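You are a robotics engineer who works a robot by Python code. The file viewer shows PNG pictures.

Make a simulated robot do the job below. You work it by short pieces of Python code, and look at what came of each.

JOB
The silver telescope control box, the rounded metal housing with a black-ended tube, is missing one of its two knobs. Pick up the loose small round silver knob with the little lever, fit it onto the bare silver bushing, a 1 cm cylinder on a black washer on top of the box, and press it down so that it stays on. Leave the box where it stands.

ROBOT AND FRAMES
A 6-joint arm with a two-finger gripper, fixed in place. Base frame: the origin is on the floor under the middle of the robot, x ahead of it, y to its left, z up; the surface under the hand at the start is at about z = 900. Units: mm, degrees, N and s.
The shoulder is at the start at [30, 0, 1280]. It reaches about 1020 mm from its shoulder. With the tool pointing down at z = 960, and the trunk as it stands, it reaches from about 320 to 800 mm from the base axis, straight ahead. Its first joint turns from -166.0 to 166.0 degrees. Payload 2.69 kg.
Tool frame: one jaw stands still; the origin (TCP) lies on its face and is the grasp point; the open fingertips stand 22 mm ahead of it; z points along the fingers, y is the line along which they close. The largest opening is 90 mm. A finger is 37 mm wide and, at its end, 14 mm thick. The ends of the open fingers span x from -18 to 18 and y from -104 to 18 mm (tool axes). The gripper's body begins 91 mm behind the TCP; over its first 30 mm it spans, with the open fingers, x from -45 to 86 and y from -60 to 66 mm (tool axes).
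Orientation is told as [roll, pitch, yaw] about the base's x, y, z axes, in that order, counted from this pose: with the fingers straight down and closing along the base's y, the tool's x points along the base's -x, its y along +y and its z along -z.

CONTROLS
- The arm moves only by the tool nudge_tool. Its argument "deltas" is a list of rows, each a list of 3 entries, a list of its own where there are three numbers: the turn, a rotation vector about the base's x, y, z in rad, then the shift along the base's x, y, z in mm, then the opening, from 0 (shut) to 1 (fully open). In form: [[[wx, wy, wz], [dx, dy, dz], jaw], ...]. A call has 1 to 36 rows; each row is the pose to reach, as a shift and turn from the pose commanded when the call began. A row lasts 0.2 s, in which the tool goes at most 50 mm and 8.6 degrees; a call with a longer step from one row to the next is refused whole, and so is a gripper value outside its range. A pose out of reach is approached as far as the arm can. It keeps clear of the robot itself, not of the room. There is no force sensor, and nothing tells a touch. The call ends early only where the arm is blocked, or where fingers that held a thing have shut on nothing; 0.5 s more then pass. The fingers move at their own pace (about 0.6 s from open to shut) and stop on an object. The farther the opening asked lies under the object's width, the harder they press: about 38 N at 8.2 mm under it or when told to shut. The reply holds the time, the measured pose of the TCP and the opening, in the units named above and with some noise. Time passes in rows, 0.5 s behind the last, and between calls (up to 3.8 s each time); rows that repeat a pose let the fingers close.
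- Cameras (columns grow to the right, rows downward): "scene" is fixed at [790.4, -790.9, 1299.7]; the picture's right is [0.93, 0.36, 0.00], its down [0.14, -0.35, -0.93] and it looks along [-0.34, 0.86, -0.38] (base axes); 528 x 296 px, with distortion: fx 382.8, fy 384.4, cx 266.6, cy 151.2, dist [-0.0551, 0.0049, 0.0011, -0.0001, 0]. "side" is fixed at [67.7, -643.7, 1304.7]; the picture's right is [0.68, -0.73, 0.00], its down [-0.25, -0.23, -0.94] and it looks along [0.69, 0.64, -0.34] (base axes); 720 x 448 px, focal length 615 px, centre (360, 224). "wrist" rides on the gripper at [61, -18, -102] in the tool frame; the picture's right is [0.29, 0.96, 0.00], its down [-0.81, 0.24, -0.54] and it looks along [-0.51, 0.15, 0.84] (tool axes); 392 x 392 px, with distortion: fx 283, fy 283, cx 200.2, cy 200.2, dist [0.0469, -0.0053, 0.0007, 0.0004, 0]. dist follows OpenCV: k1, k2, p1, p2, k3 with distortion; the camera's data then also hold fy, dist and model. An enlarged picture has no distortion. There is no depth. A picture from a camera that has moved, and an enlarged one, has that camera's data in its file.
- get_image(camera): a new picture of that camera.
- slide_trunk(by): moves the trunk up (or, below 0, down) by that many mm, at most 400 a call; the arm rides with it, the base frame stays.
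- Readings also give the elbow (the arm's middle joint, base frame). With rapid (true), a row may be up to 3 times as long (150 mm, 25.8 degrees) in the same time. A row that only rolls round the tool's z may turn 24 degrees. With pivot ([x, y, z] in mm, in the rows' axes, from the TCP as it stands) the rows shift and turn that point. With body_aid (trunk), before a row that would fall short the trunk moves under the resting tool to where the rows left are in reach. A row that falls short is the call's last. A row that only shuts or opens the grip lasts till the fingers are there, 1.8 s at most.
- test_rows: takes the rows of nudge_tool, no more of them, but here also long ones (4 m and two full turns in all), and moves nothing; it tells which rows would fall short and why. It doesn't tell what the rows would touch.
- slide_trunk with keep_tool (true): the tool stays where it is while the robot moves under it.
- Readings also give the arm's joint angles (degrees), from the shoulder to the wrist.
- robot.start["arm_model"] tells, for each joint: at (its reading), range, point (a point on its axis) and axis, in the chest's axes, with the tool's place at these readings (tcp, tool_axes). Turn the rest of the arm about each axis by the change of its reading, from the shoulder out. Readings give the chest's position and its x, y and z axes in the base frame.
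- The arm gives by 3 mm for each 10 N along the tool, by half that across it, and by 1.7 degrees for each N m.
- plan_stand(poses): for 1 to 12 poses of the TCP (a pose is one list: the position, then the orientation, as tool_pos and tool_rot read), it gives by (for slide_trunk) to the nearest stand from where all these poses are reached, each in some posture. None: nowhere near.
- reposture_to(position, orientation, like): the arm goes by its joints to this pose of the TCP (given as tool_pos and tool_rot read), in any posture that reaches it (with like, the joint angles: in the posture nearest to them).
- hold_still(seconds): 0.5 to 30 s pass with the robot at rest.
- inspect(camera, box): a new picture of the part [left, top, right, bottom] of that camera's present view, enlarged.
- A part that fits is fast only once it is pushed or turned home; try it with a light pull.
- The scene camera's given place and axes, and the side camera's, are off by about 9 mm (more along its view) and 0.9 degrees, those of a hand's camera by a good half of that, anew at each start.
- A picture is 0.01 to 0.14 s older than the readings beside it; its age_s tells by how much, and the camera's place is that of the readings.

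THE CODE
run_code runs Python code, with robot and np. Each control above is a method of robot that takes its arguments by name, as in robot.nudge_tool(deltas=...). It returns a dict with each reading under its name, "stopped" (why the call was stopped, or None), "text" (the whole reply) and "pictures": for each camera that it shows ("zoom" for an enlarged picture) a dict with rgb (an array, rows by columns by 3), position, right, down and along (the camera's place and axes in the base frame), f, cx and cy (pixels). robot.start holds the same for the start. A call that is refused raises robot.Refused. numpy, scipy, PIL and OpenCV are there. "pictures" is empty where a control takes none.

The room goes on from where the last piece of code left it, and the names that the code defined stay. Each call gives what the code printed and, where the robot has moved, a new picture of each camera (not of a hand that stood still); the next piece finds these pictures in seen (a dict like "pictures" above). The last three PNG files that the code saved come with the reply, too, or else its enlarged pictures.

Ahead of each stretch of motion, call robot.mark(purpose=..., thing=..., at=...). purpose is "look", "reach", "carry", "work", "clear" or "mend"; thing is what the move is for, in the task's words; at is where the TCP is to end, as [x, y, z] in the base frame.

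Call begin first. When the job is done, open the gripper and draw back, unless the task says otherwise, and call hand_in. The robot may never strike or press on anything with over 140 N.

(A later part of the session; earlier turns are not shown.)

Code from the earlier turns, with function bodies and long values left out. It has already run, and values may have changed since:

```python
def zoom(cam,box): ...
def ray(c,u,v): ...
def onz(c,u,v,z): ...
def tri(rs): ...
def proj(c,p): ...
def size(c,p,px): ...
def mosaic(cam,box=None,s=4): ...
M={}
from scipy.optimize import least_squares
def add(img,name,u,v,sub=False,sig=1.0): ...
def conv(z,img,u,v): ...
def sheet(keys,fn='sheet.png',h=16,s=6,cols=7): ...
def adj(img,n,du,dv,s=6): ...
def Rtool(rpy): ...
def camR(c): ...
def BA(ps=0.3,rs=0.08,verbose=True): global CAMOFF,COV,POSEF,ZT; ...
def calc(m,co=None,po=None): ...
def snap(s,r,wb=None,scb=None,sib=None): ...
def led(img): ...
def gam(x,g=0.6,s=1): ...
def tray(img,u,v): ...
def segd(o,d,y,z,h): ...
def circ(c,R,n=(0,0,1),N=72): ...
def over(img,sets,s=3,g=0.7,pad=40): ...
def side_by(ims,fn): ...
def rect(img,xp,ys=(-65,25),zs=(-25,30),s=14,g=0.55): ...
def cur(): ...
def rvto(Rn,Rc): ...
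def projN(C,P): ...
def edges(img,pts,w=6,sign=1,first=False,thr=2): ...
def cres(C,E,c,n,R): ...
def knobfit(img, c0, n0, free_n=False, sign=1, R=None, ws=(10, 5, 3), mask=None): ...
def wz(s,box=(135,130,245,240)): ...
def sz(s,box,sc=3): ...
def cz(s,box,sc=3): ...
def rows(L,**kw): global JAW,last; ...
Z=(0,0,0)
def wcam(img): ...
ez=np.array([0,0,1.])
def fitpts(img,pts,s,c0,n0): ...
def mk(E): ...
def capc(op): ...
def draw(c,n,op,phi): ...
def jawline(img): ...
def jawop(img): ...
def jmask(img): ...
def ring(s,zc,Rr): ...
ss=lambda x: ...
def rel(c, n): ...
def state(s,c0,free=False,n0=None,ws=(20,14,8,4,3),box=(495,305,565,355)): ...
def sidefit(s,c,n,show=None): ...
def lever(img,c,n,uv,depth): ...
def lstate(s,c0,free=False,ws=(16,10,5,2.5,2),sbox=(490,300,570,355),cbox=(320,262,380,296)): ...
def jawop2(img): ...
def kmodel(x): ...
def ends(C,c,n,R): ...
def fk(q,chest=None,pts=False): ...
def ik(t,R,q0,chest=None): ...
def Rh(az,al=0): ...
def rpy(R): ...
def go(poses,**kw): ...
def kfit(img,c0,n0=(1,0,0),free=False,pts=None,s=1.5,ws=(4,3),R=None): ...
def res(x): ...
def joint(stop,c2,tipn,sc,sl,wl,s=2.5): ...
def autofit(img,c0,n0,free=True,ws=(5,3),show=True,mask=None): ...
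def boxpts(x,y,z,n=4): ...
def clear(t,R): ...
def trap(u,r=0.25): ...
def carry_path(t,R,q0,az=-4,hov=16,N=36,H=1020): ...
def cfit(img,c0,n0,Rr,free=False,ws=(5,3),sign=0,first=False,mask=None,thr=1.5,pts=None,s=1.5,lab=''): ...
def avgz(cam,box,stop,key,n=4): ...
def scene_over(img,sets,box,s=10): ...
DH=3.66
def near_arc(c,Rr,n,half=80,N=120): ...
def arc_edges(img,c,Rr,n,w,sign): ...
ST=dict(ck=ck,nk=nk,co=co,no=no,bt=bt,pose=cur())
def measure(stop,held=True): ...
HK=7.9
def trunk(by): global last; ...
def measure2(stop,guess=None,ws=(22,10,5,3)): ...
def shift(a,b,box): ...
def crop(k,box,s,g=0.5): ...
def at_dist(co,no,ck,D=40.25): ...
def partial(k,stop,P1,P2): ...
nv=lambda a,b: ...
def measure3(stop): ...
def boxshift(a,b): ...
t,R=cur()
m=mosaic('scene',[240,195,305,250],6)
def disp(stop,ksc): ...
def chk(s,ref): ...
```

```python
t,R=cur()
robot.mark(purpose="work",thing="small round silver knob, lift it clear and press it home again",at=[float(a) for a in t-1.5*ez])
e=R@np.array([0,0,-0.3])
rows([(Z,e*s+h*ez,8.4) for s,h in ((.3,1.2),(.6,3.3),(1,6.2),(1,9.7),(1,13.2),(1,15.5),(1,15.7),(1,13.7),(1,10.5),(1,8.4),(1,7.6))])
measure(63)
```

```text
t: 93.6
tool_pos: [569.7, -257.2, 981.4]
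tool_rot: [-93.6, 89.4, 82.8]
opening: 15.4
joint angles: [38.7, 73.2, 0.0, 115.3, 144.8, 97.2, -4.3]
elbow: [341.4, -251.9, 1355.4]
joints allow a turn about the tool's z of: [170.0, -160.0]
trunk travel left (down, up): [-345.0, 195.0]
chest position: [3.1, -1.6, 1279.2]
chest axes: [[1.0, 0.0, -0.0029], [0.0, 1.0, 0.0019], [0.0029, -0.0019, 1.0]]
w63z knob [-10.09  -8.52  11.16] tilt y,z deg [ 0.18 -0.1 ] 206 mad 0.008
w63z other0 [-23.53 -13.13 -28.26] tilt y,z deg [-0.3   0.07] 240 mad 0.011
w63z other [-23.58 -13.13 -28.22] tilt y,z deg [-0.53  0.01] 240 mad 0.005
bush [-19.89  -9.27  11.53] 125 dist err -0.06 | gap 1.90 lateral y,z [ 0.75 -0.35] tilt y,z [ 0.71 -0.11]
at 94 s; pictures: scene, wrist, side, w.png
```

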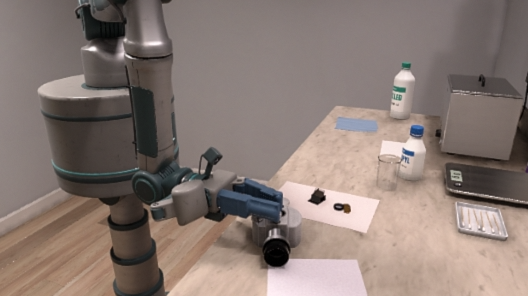

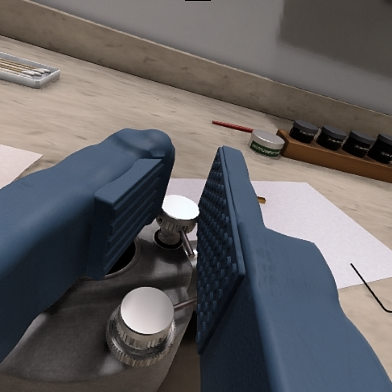

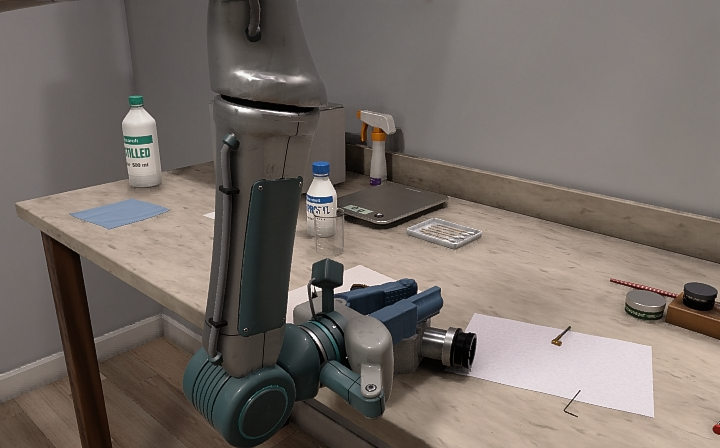

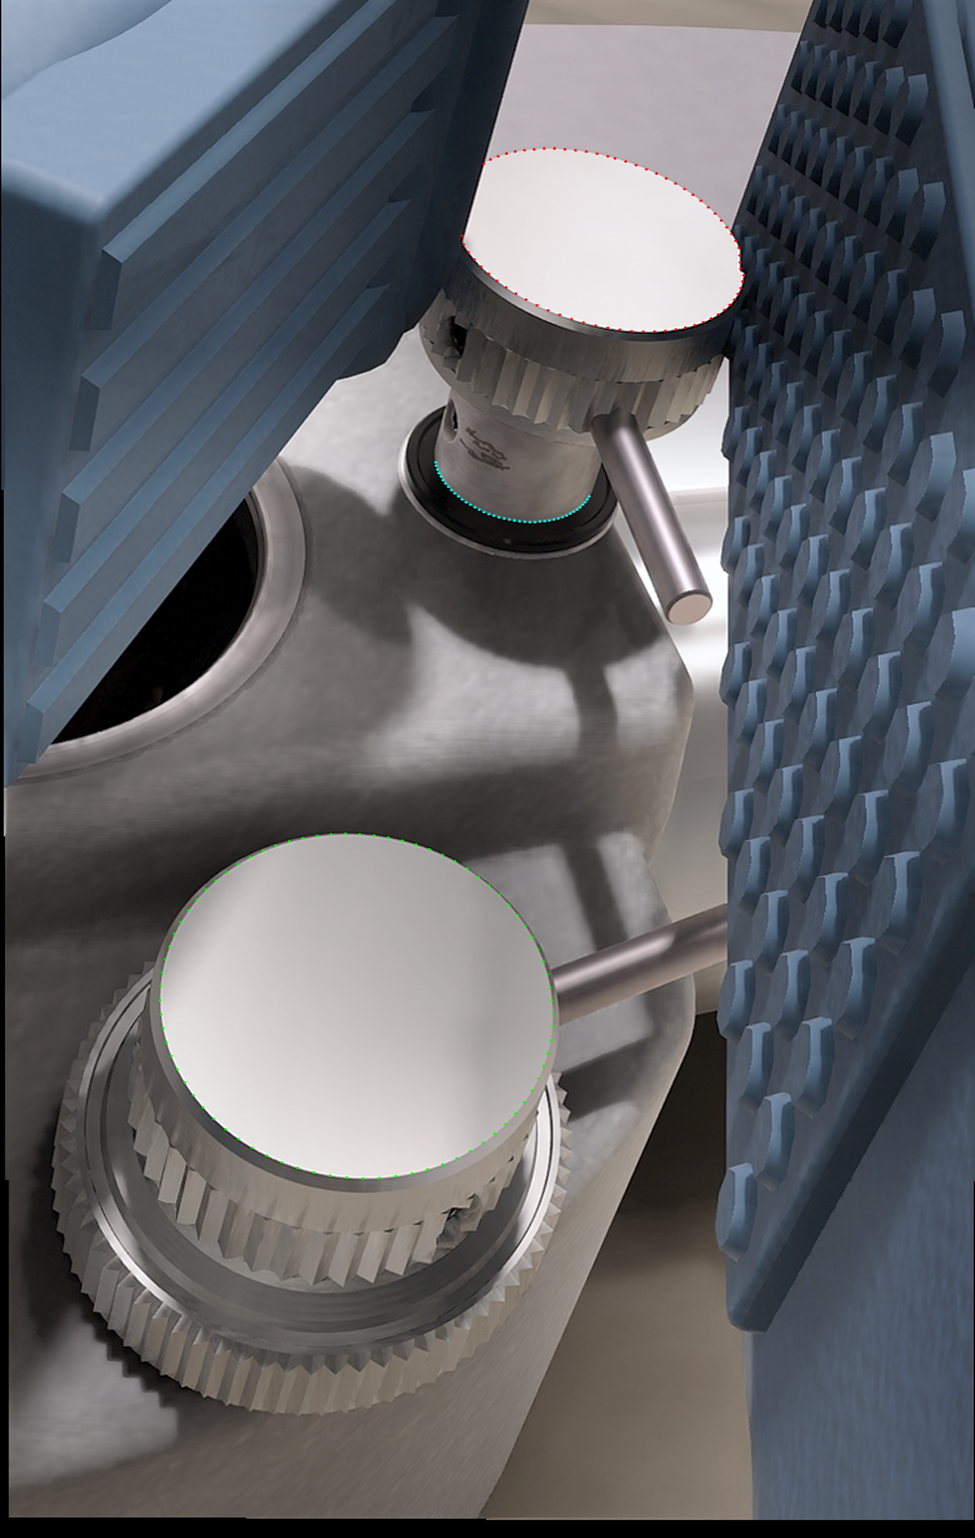

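```python
t,R=cur();e=R@np.array([0,-0.68,0.55]);GC=2.07
robot.mark(purpose="work",thing="small round silver knob onto the bare silver bushing, press it home",at=[float(a) for a in t+e-9*ez])
rows([(Z,e*a-h*ez,8.4) for a,h in ((.7,.3),(1,1.0),(1,1.9),(1,2.7),(1,3.3))]);GC-=3.3
measure(64)
```

```text
t: 95.1
tool_pos: [570.5, -256.2, 976.5]
tool_rot: [-91.6, 89.2, 84.5]
opening: 15.4
joint angles: [38.5, 73.7, 0.0, 114.9, 145.0, 97.2, -4.3]
elbow: [341.2, -251.0, 1357.0]
joints allow a turn about the tool's z of: [170.0, -160.0]
trunk travel left (down, up): [-345.0, 195.0]
chest position: [3.0, -1.6, 1279.2]
chest axes: [[1.0, 0.0, -0.0028], [0.0, 1.0, 0.0019], [0.0028, -0.0019, 1.0]]
w64z knob [-10.09  -8.51  11.17] tilt y,z deg [ 0.19 -0.09] 206 mad 0.007
w64z other0 [-20.5  -12.22 -29.03] tilt y,z deg [-0.73 -0.  ] 238 mad 0.008
w64z other [-20.5  -12.22 -29.04] tilt y,z deg [-0.46 -0.02] 229 mad 0.006
bush [-16.8   -8.39  10.7 ] 115 dist err -0.07 | gap -1.19 lateral y,z [-0.16  0.48] tilt y,z [ 0.65 -0.07]
at 95 s; pictures: scene, wrist, side, w.png
```

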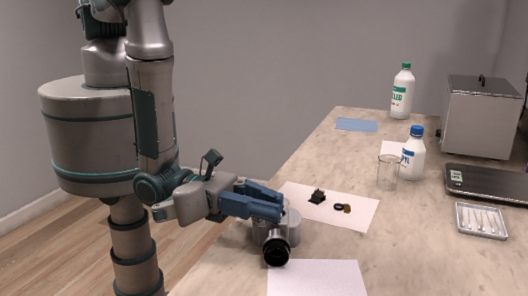

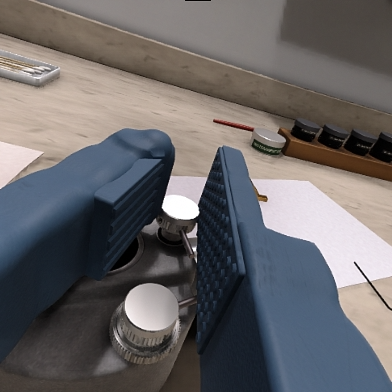

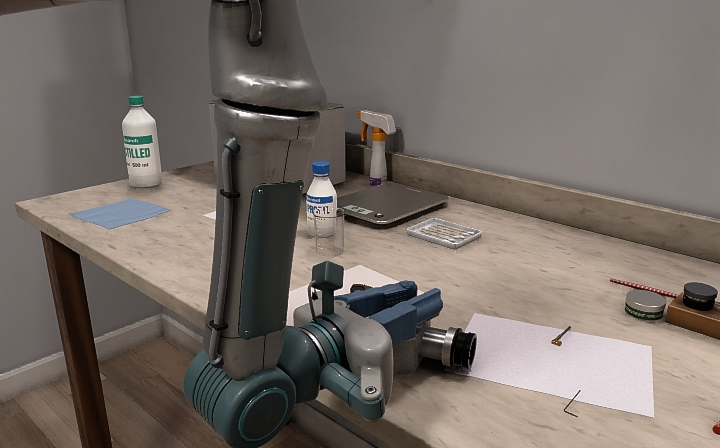

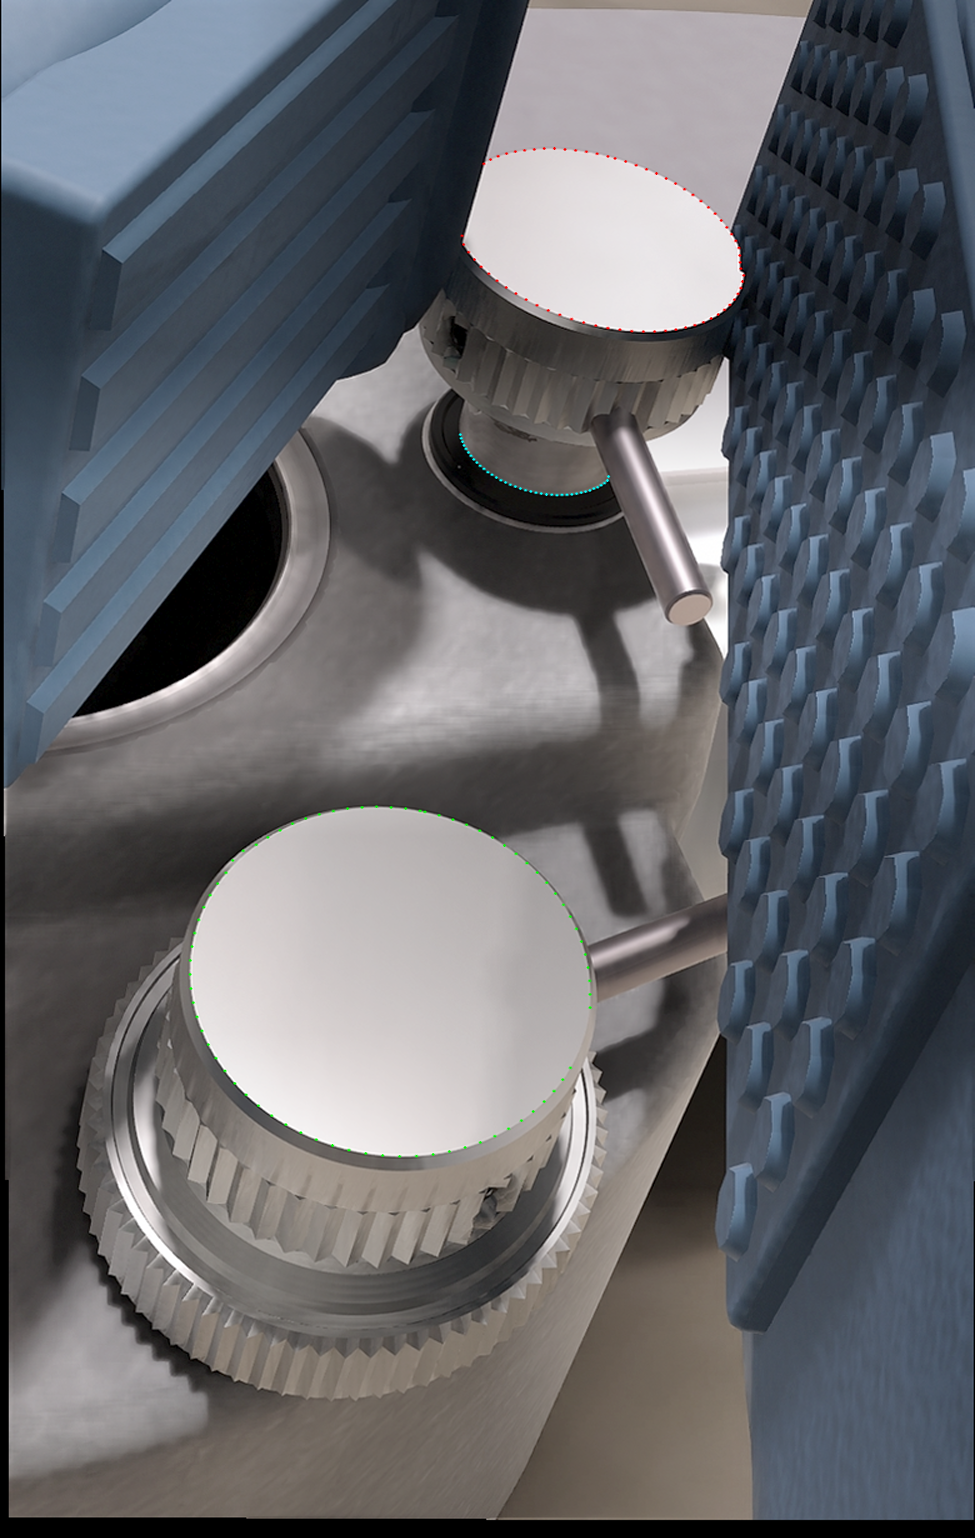

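```python
t,R=cur();BOw=R@(ST['bt']-ST['co']);cz(64,(240,190,305,250),3);e=R@np.array([0,0.05,-0.15])
G=[-2.0,-3.5,-5.0,-6.5,-8,-9.5,-11,-12.5,-13.7,-13.9,-13.9,-12.8,-11,-9.3,-8.1,-7.4,-7.1]
rows([(Z,e+(g-GC)*ez,8.4) for g in G]);GC=G[-1]
chk(65,64)
```

```text
t: 98.6
tool_pos: [571.1, -257.2, 971.5]
tool_rot: [-96.7, 89.3, 79.4]
opening: 15.4
joint angles: [38.5, 74.5, 0.0, 114.1, 145.0, 97.3, -4.3]
elbow: [341.8, -249.9, 1351.0]
joints allow a turn about the tool's z of: [170.0, -160.0]
trunk travel left (down, up): [-345.0, 195.0]
chest position: [2.8, -1.4, 1279.2]
chest axes: [[1.0, 0.0001, -0.0026], [-0.0001, 1.0, 0.0017], [0.0026, -0.0017, 1.0]]
w65z other0 [-14.54 -12.22 -28.86] tilt y,z deg [-0.35  0.04] 240 mad 0.007
w65z other [-14.52 -12.22 -28.88] tilt y,z deg [-0.42  0.1 ] 240 mad 0.005
w65z knob [-10.08  -8.51  11.16] tilt y,z deg [ 0.22 -0.08] 206 mad 0.007
gap -7.08 lateral y,z [-0.22  0.33] tilt y,z [ 0.64 -0.19] height 4.45
right (array([1.02, 0.3 ]), 0.997)
rear (array([0.07, 0.27]), 0.996)
tube (array([2.86, 0.93]), 0.998)
Traceback (most recent call last):
  File "code105", line 4, in <module>
    chk(65,64)
    ~~~^^^^^^^
  File "code102", line 3, in chk
    measure3(s);sz(s,(375,285,460,365),2);cz(s,(240,190,305,250),3);boxshift('sc%dz'%ref,'sc%dz'%s);print('finger',shift('sc%dz'%ref,'sc%dz'%s,(200,95,250,140)))
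                                                                                                                   ~~~~~^^^^^^^^^^^^^^^^^^^^^^^^^^^^^^^^^^^^^^^^
  File "code88", line 5, in shift
    W=np.array([[1,0,l],[0,1,t_]],np.float32);cc,W=cv2.findTransformECC(A[t_:b_,l:r].copy(),Bq,W,cv2.MOTION_TRANSLATION,(3,200,1e-6),None,1);return np.round(W[:,2]-[l,t_],2),round(cc,3)
                                                   ~~~~~~~~~~~~~~~~~~~~^^^^^^^^^^^^^^^^^^^^^^^^^^^^^^^^^^^^^^^^^^^^^^^^^^^^^^^^^^^^^^^^^^^^^
cv2.error: OpenCV(4.12.0) /io/opencv/modules/video/src/ecc.cpp:589: error: (-7:Iterations do not converge) The algorithm stopped before its convergence. The correlation is going to be minimized. Images may be uncorrelated or non-overlapped in function 'findTransformECC'
at 99 s; pictures: scene, wrist, side, w.png, s.png, c.png
```

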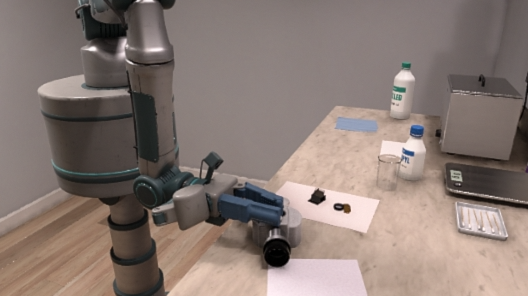

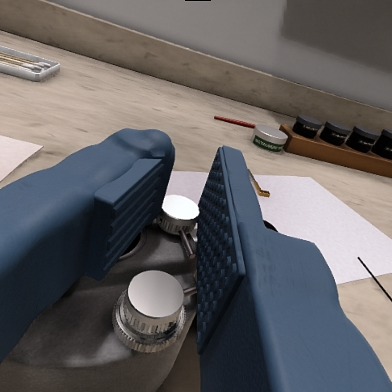

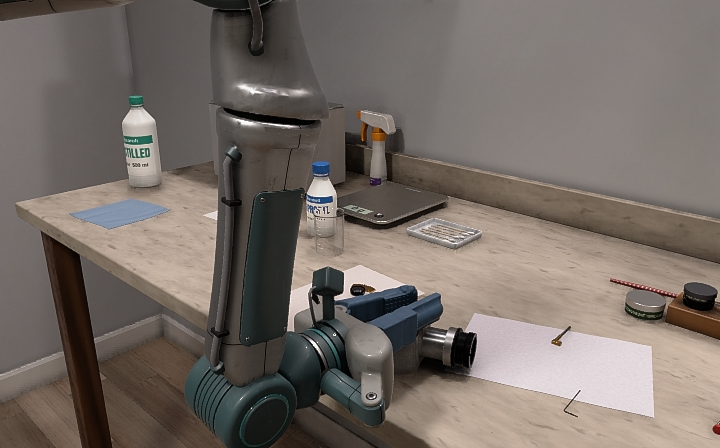

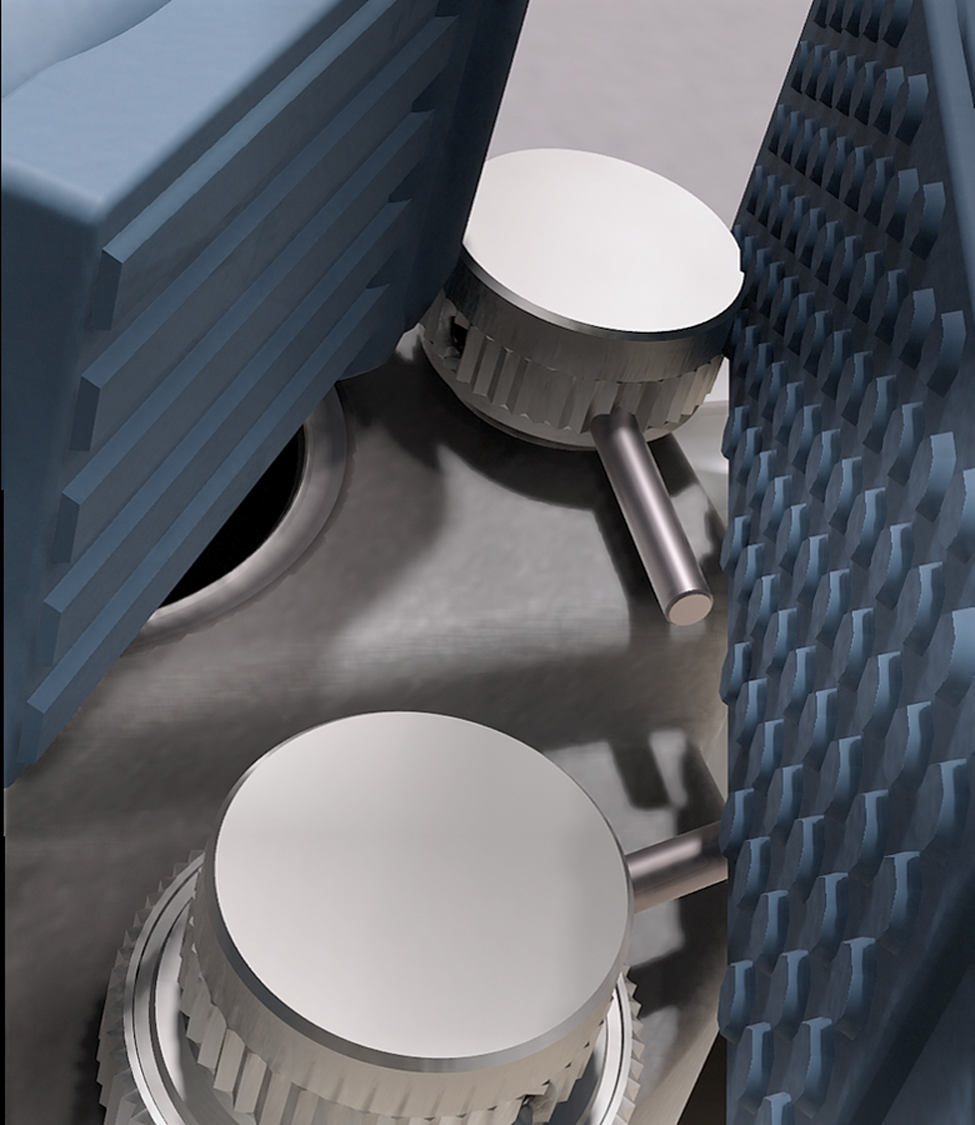

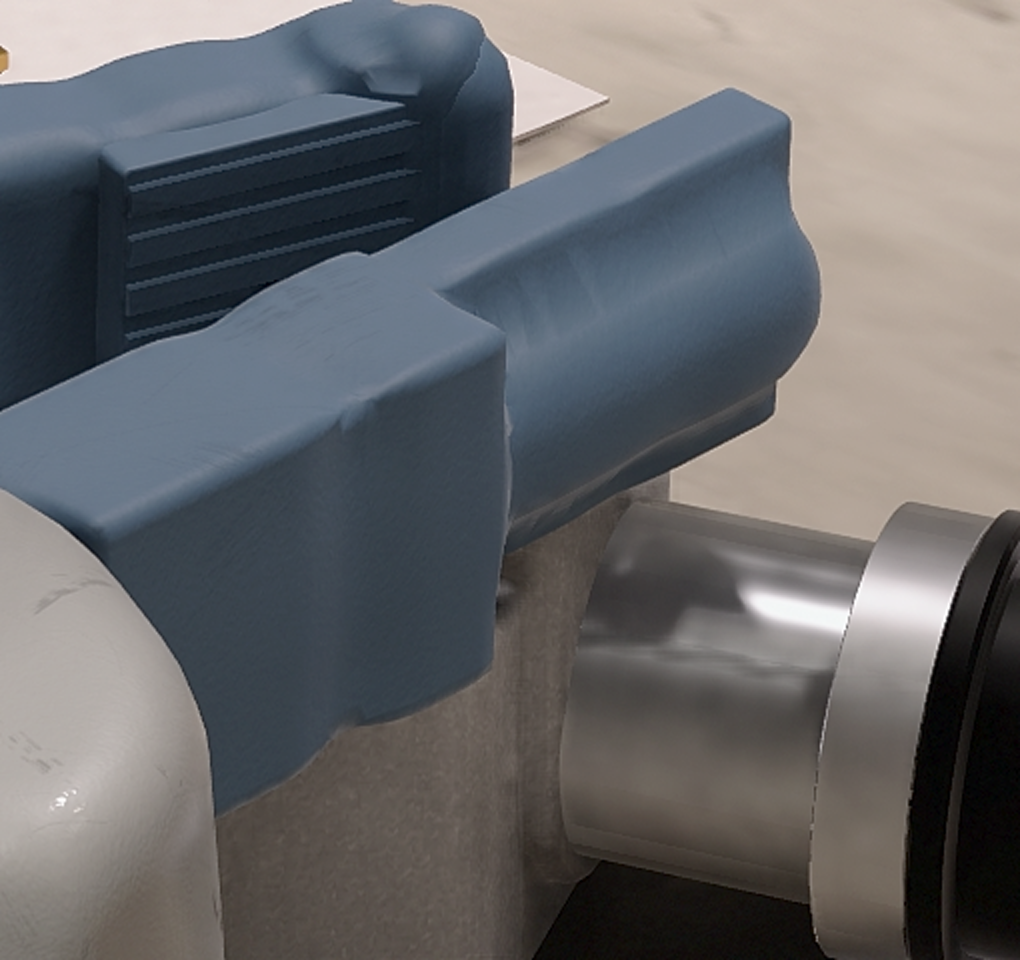

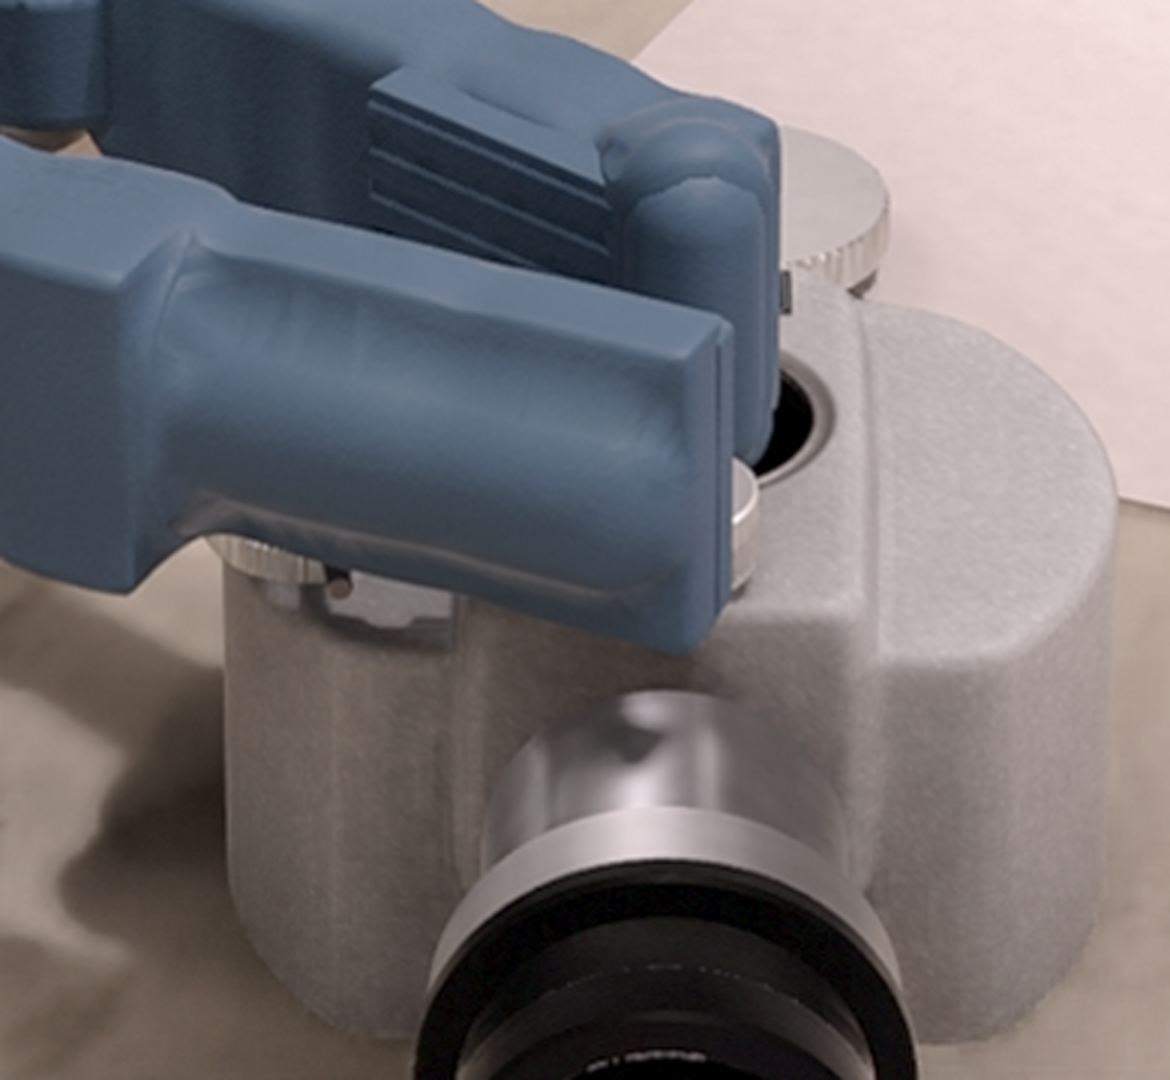

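```python
REC={48:([-14.37,-12.79,-28.66],(1.13,.71),[-10.39,-9.65,11.5],(.89,.77)),51:([-14.2,-12.97,-28.41],(1.05,.55),[-10.03,-9.65,11.67],(1.23,.04)),52:([-15.84,-12.53,-28.4],(1.4,.6),[-10.16,-8.88,11.37],(-.28,-.12)),
53:([-18.5,-12.11,-28.81],(1.28,.4),[-10.14,-8.52,11.17],(-.26,-.12)),57:([-20.08,-12.32,-28.58],(-.45,-.03),[-10.15,-8.51,11.18],(-.22,-.13)),
58:([-13.72,-12.57,-28.88],(.23,.83),[-10.16,-8.51,11.19],(-.2,-.14)),59:([-13.4,-12.58,-28.87],(-.16,1.09),[-10.13,-8.51,11.17],(-.06,-.11)),60:([-14.47,-12.49,-28.94],(-.42,.09),[-10.09,-8.51,11.17],(.15,-.1)),
61:([-14.74,-12.56,-28.8],(-.42,.02),[-10.09,-8.51,11.17],(.15,-.1)),62:([-16.15,-12.53,-29.08],(-.4,.02),[-10.11,-8.51,11.19],(.16,-.11)),63:([-23.58,-13.13,-28.22],(-.53,.01),[-10.09,-8.52,11.16],(.18,-.1)),64:([-20.5,-12.22,-29.04],(-.46,-.02),[-10.09,-8.51,11.17],(.19,-.09)),65:([-14.52,-12.22,-28.88],(-.42,.1),[-10.08,-8.51,11.16],(.22,-.08))}
def bframe(co,no,psi):
    a=np.array([0,np.sin(psi),np.cos(psi)]);a=a-(a@no)*no;a/=np.linalg.norm(a);return np.c_[no,np.cross(a,no),a]
# model of the big hole's rim from stop 63, where the bushing is seen
co,no=np.array(REC[63][0]),nv(*REC[63][1]);d=np.array([-19.89,-9.27,11.53])-co;d-=(d@no)*no;psi63=np.arctan2(d[1],d[2]);F=bframe(co,no,psi63);C=wcam('w63z')
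HH=-4.6
def holeE(k,c,Rr,n,w):
    C=wcam(k);E=edges(k,projN(C,circ(c,Rr,n,N=500)),w,1,thr=3)
    g=M[k]['rgb'][np.clip(E[:,1].astype(int),0,1229),np.clip(E[:,0].astype(int)+4,0,779)].astype(int);return E[(g[:,0]>=g[:,2]-2)&(E[:,0]>20)&(E[:,1]>270)]
x=np.array([-28,30,14.]);E=np.array([(252,490),(258,560),(232,650),(170,712),(60,742)])/1.25
x=least_squares(lambda x:cres(C,E,co+F@[HH,x[0],x[1]],no,x[2]),x).x
for w in (5,3):
    E=holeE('w63z',co+F@[HH,x[0],x[1]],x[2],no,w);so=least_squares(lambda x:cres(C,E,co+F@[HH,x[0],x[1]],no,x[2]),x,loss='cauchy',f_scale=.03);x=so.x
HM=x;print(HM,len(E),np.median(np.abs(so.fun)))
def seat(s):
    k='w%dz'%s;co,no,ck,nk=np.array(REC[s][0]),nv(*REC[s][1]),np.array(REC[s][2]),nv(*REC[s][3]);C=wcam(k);p=[psi63]
    for w in (12,5,3):
        E=holeE(k,co+bframe(co,no,p[0])@[HH,HM[0],HM[1]],HM[2],no,w);so=least_squares(lambda p:cres(C,E,co+bframe(co,no,p[0])@[HH,HM[0],HM[1]],no,HM[2]),p,loss='cauchy',f_scale=.05);p=so.x
    F=bframe(co,no,p[0]);r=F.T@(ck-HK*nk-co)-[DH,0,39.94];print(s,'yaw %.2f'%np.degrees(p[0]),'mouth gap,y,z',r,'top y,z',(F.T@(ck-co))[1:]-[0,39.94],'tilt',np.degrees(F.T@nk)[1:],len(E),'%.3f'%np.median(np.abs(so.fun)))
for s in REC: seat(s)
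side_by([crop(k,(320,270,520,400),2.4,0.4) for k in ('w60z','w61z','w65z')],'a.png')
```

```text
[-25.75  24.26  14.84] 129 0.008518746180381953
48 yaw 4.51 mouth gap,y,z [-7.02 -0.07  0.28] top y,z [-0.1   0.28] tilt [-0.24  0.04] 139 0.083
51 yaw 4.52 mouth gap,y,z [-6.94  0.05  0.3 ] top y,z [0.08 0.23] tilt [ 0.22 -0.49] 146 0.078
52 yaw 5.42 mouth gap,y,z [-5.37 -0.03  0.04] top y,z [-0.25 -0.08] tilt [-1.6  -0.88] 105 0.056
53 yaw 5.41 mouth gap,y,z [-2.84 -0.17  0.21] top y,z [-0.38  0.12] tilt [-1.48 -0.66] 115 0.034
57 yaw 5.41 mouth gap,y,z [-1.68  0.09  0.03] top y,z [0.12 0.01] tilt [ 0.24 -0.08] 123 0.027
58 yaw 5.94 mouth gap,y,z [-7.4  -0.07  0.42] top y,z [-0.12  0.28] tilt [-0.33 -1.01] 80 0.067
59 yaw 5.94 mouth gap,y,z [-7.54 -0.11  0.4 ] top y,z [-0.08  0.24] tilt [ 0.22 -1.18] 80 0.066
60 yaw 5.79 mouth gap,y,z [-7.15 -0.13  0.38] top y,z [-0.05  0.36] tilt [ 0.59 -0.13] 88 0.061
61 yaw 5.87 mouth gap,y,z [-6.93 -0.11  0.24] top y,z [-0.03  0.24] tilt [ 0.58 -0.06] 87 0.062
62 yaw 5.76 mouth gap,y,z [-5.53 -0.08  0.54] top y,z [-0.    0.53] tilt [ 0.57 -0.07] 101 0.046
63 yaw 5.59 mouth gap,y,z [ 1.89  0.78 -0.28] top y,z [ 0.87 -0.29] tilt [ 0.72 -0.04] 129 0.007
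64 yaw 5.58 mouth gap,y,z [-1.19 -0.22  0.45] top y,z [-0.13  0.45] tilt [ 0.65 -0.01] 129 0.026
65 yaw 5.26 mouth gap,y,z [-7.08 -0.03  0.28] top y,z [0.06 0.27] tilt [ 0.65 -0.12] 92 0.055
at 99 s; pictures: a.png
```

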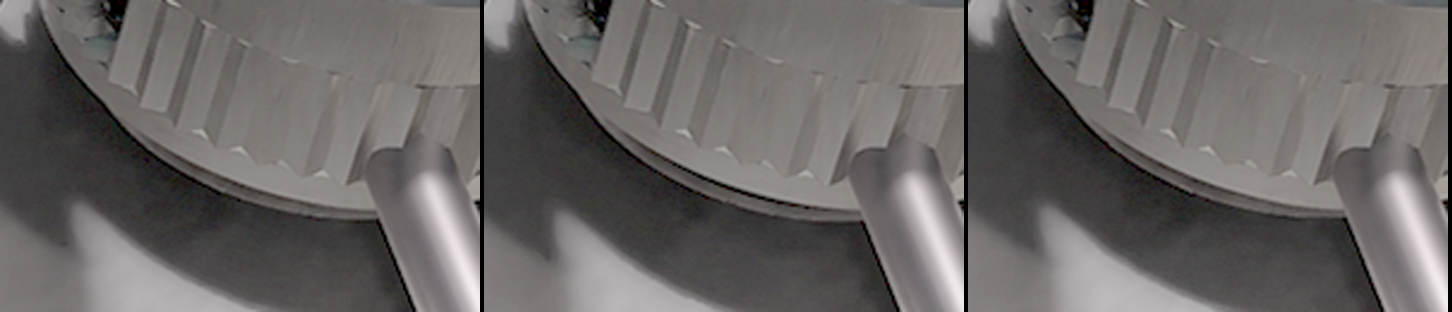

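```python
t,R=cur()
robot.mark(purpose="work",thing="small round silver knob, light pull to check it",at=[float(a) for a in t+0.3*ez])
rows([(Z,h*ez,8.4) for h in (0.25,0.5)]);GC+=0.5
def chk2(s,ref):
    chk(s,ref);REC[s]=(ST['co'],np.degrees(ST['no'][1:]),ST['ck'],np.degrees(ST['nk'][1:]));seat(s)
chk2(66,65)
```

```text
t: 99.1
tool_pos: [571.1, -257.4, 971.6]
tool_rot: [-88.9, 89.2, 87.3]
opening: 15.4
joint angles: [38.6, 74.4, 0.0, 114.2, 144.9, 97.2, -4.3]
elbow: [341.8, -249.9, 1351.0]
joints allow a turn about the tool's z of: [170.0, -160.0]
trunk travel left (down, up): [-345.0, 195.0]
chest position: [3.3, -1.5, 1279.2]
chest axes: [[1.0, 0.0001, -0.003], [-0.0001, 1.0, 0.0018], [0.003, -0.0018, 1.0]]
w66z other0 [-14.75 -12.28 -28.82] tilt y,z deg [-0.53  0.01] 237 mad 0.005
w66z other [-14.74 -12.28 -28.83] tilt y,z deg [-0.41  0.02] 238 mad 0.005
w66z knob [-10.08  -8.51  11.16] tilt y,z deg [ 0.23 -0.08] 206 mad 0.007
gap -6.92 lateral y,z [-0.22  0.28] tilt y,z [ 0.63 -0.1 ] height 4.59
right (array([-0.18,  0.2 ]), 0.999)
rear (array([-0.03,  0.18]), 0.998)
tube (array([-0.49,  0.14]), 0.999)
finger (array([-0.29, -0.34]), 0.997)
(array([-1.31,  3.01]), 0.995) (array([-4.64,  0.36]), 0.996)
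collar moved by [-1.14 -0.52 -0.  ] [ 0.07  0.16  0.09 -0.24]
66 yaw 5.33 mouth gap,y,z [-6.92 -0.01  0.24] top y,z [0.07 0.24] tilt [ 0.64 -0.04] 91 0.061
at 99 s; pictures: scene, wrist, side, w.png, s.png, c.png
```

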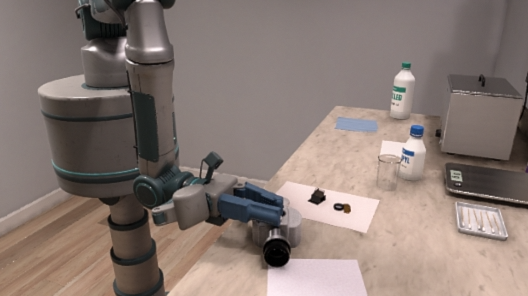

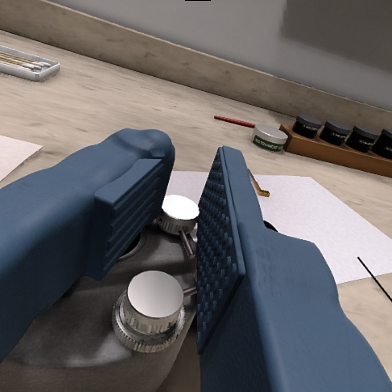

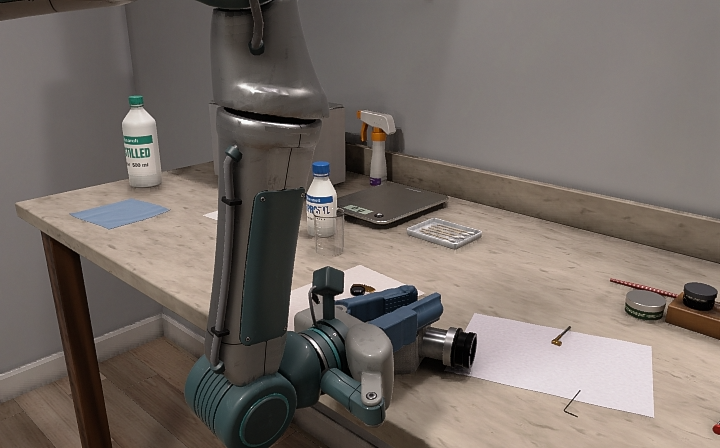

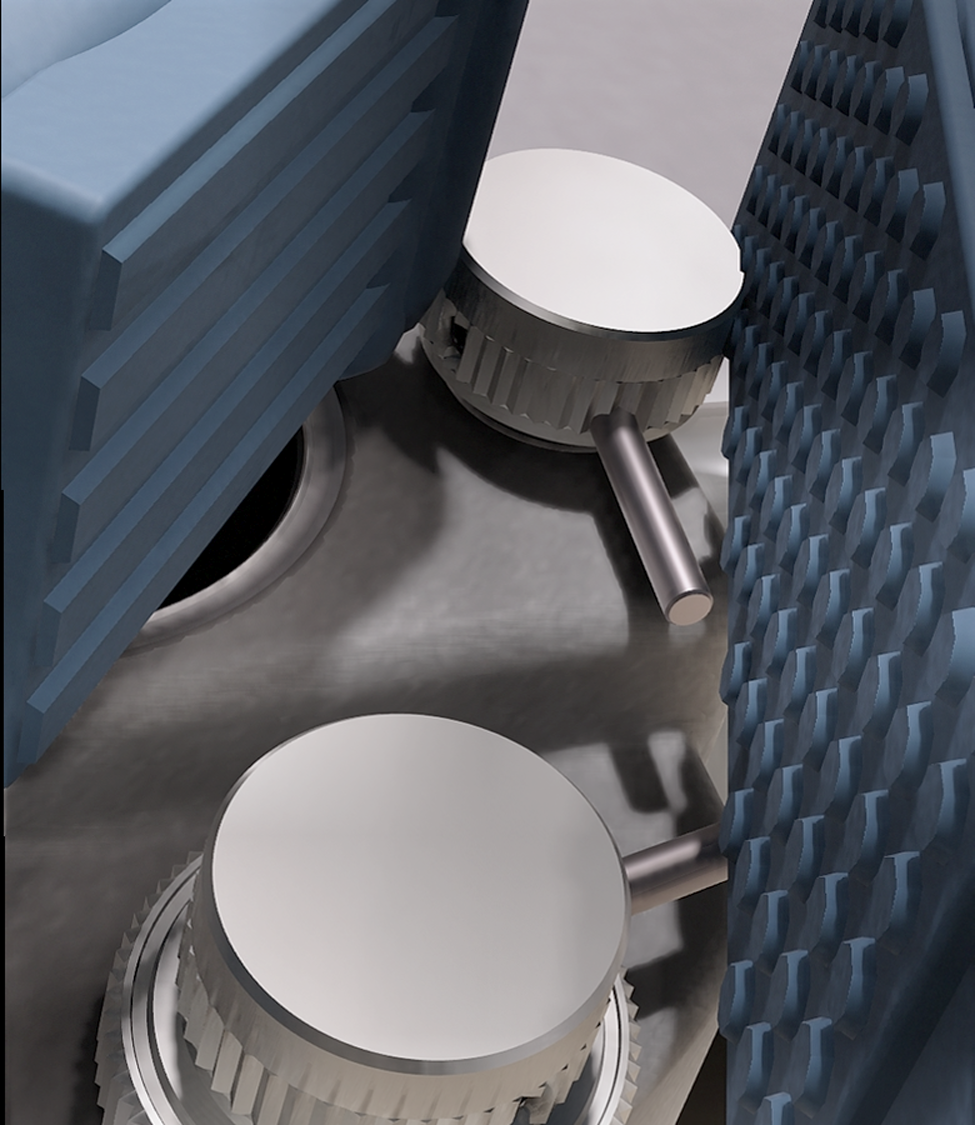

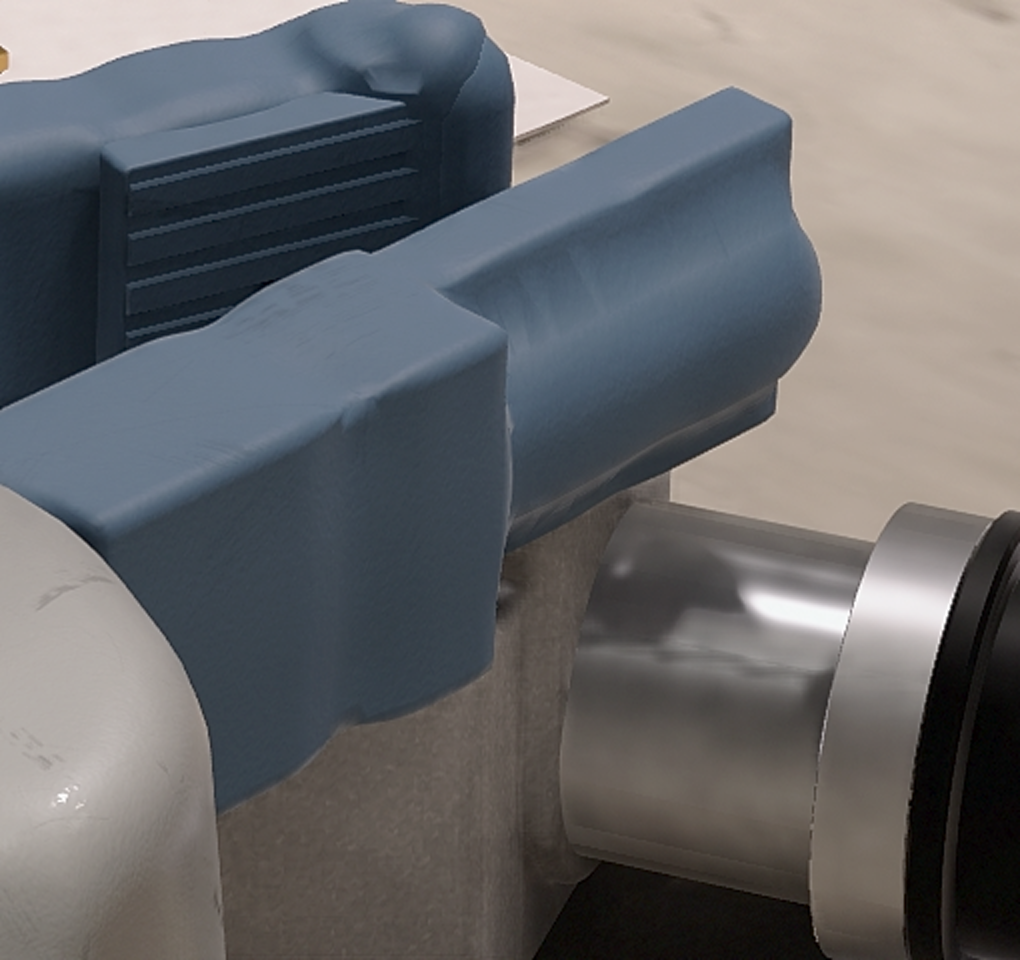

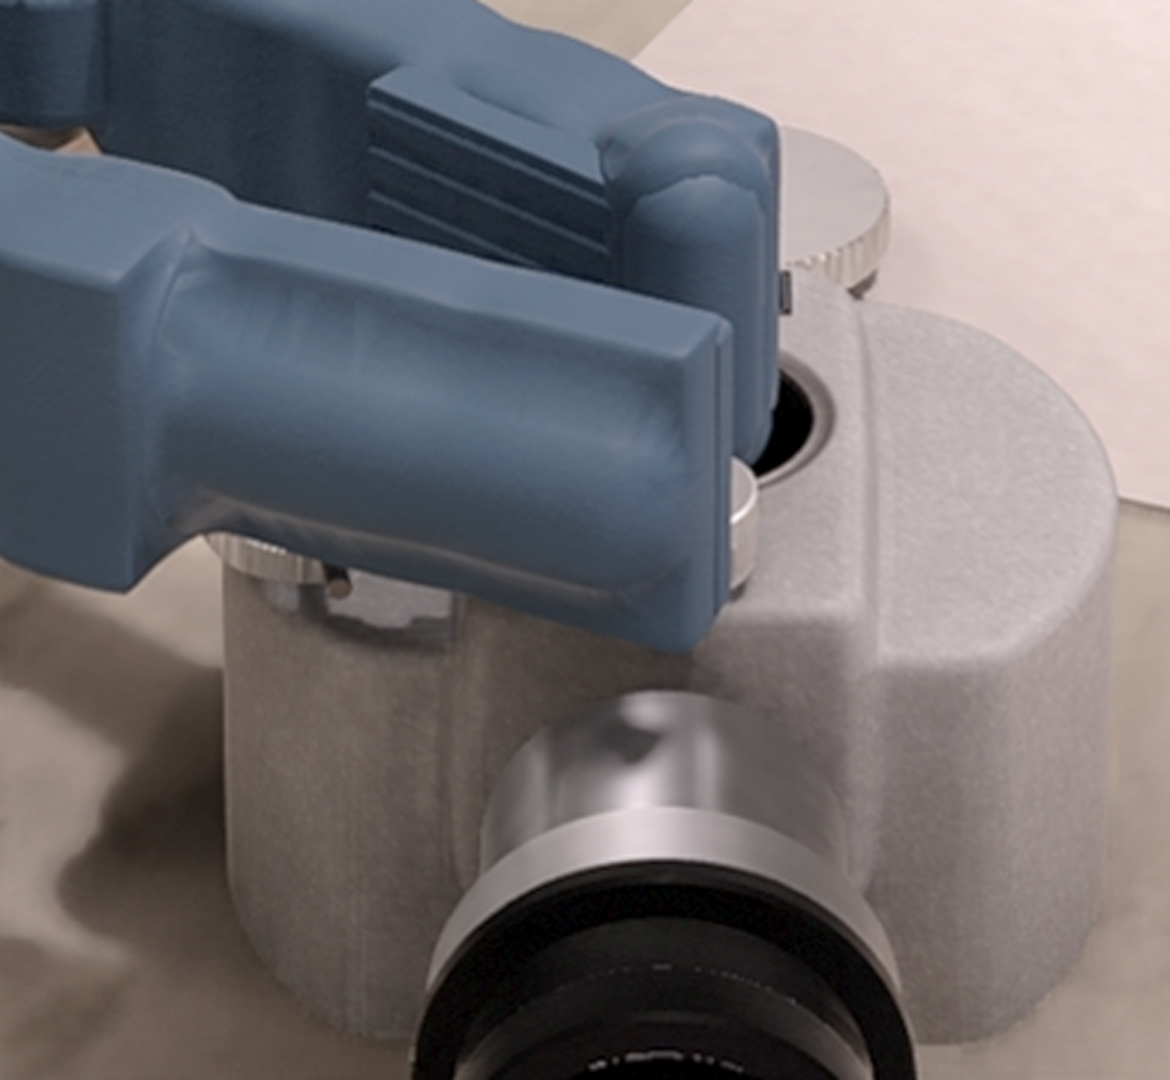

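```python
t,R=cur()
robot.mark(purpose="clear",thing="small round silver knob on the bushing",at=[float(a) for a in t+np.array([-70,0,90.])])
rows([(Z,Z,11.6),(Z,Z,14.8),(Z,Z,18),(Z,Z,24)])
measure2(67,guess=[0,-0.5,0])
s=67;REC[s]=(ST['co'],np.degrees(ST['no'][1:]),ST['ck'],np.degrees(ST['nk'][1:]));seat(s)
cz(s,(240,190,305,250),3);boxshift('sc66z','sc67z');sz(s,(375,285,460,365),2)
a=shift('si66z','si67z',(330,35,420,150));b=shift('sc66z','sc67z',(185,170,238,222));print(a,b)
p0=np.array([590,-262,970.]);C1=calc(M['si66z']);C2=calc(M['sc66z'])
print('finger moved',least_squares(lambda d:np.r_[proj(C1,p0+d)-proj(C1,p0)-a[0],proj(C2,p0+d)-proj(C2,p0)-b[0]],[0,0,0]).x)
```

```text
t: 100.5
tool_pos: [570.0, -257.2, 971.7]
tool_rot: [-73.2, 89.1, 102.9]
opening: 24.0
joint angles: [38.5, 74.2, 0.0, 114.5, 145.1, 97.1, -4.2]
elbow: [345.3, -251.4, 1352.1]
joints allow a turn about the tool's z of: [170.0, -160.0]
trunk travel left (down, up): [-345.0, 195.0]
chest position: [3.1, -1.7, 1279.2]
chest axes: [[1.0, 0.0, -0.0029], [0.0, 1.0, 0.002], [0.0029, -0.002, 1.0]]
w67z other0 [-15.5  -12.7  -29.08] tilt y,z deg [-0.47 -0.23] 240 mad 0.006
w67z other [-15.5  -12.7  -29.07] tilt y,z deg [-0.51 -0.23] 240 mad 0.005
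w67z knob0 [-9.09 -9.63  8.85] tilt y,z deg [-0.51 -0.23] 201 mad 0.085
w67z knob [-10.7   -9.19  10.94] tilt y,z deg [-2.9  -0.16] 218 mad 0.005
gap -6.94 lateral y,z [0.02 0.29] tilt y,z [-2.39  0.07]
67 yaw 5.60 mouth gap,y,z [-6.94 -0.04  0.28] top y,z [-0.37  0.25] tilt [-2.38 -0.16] 161 0.080
right (array([-2.03, -0.52]), 0.994)
rear (array([-0.99, -0.44]), 0.996)
tube (array([-3.86, -1.16]), 0.998)
(array([-1.41, -1.66]), 0.996) (array([-1.92, -2.18]), 0.988)
finger moved [-0.56 -0.05  0.59]
at 101 s; pictures: scene, wrist, side, w.png, c.png, s.png
```

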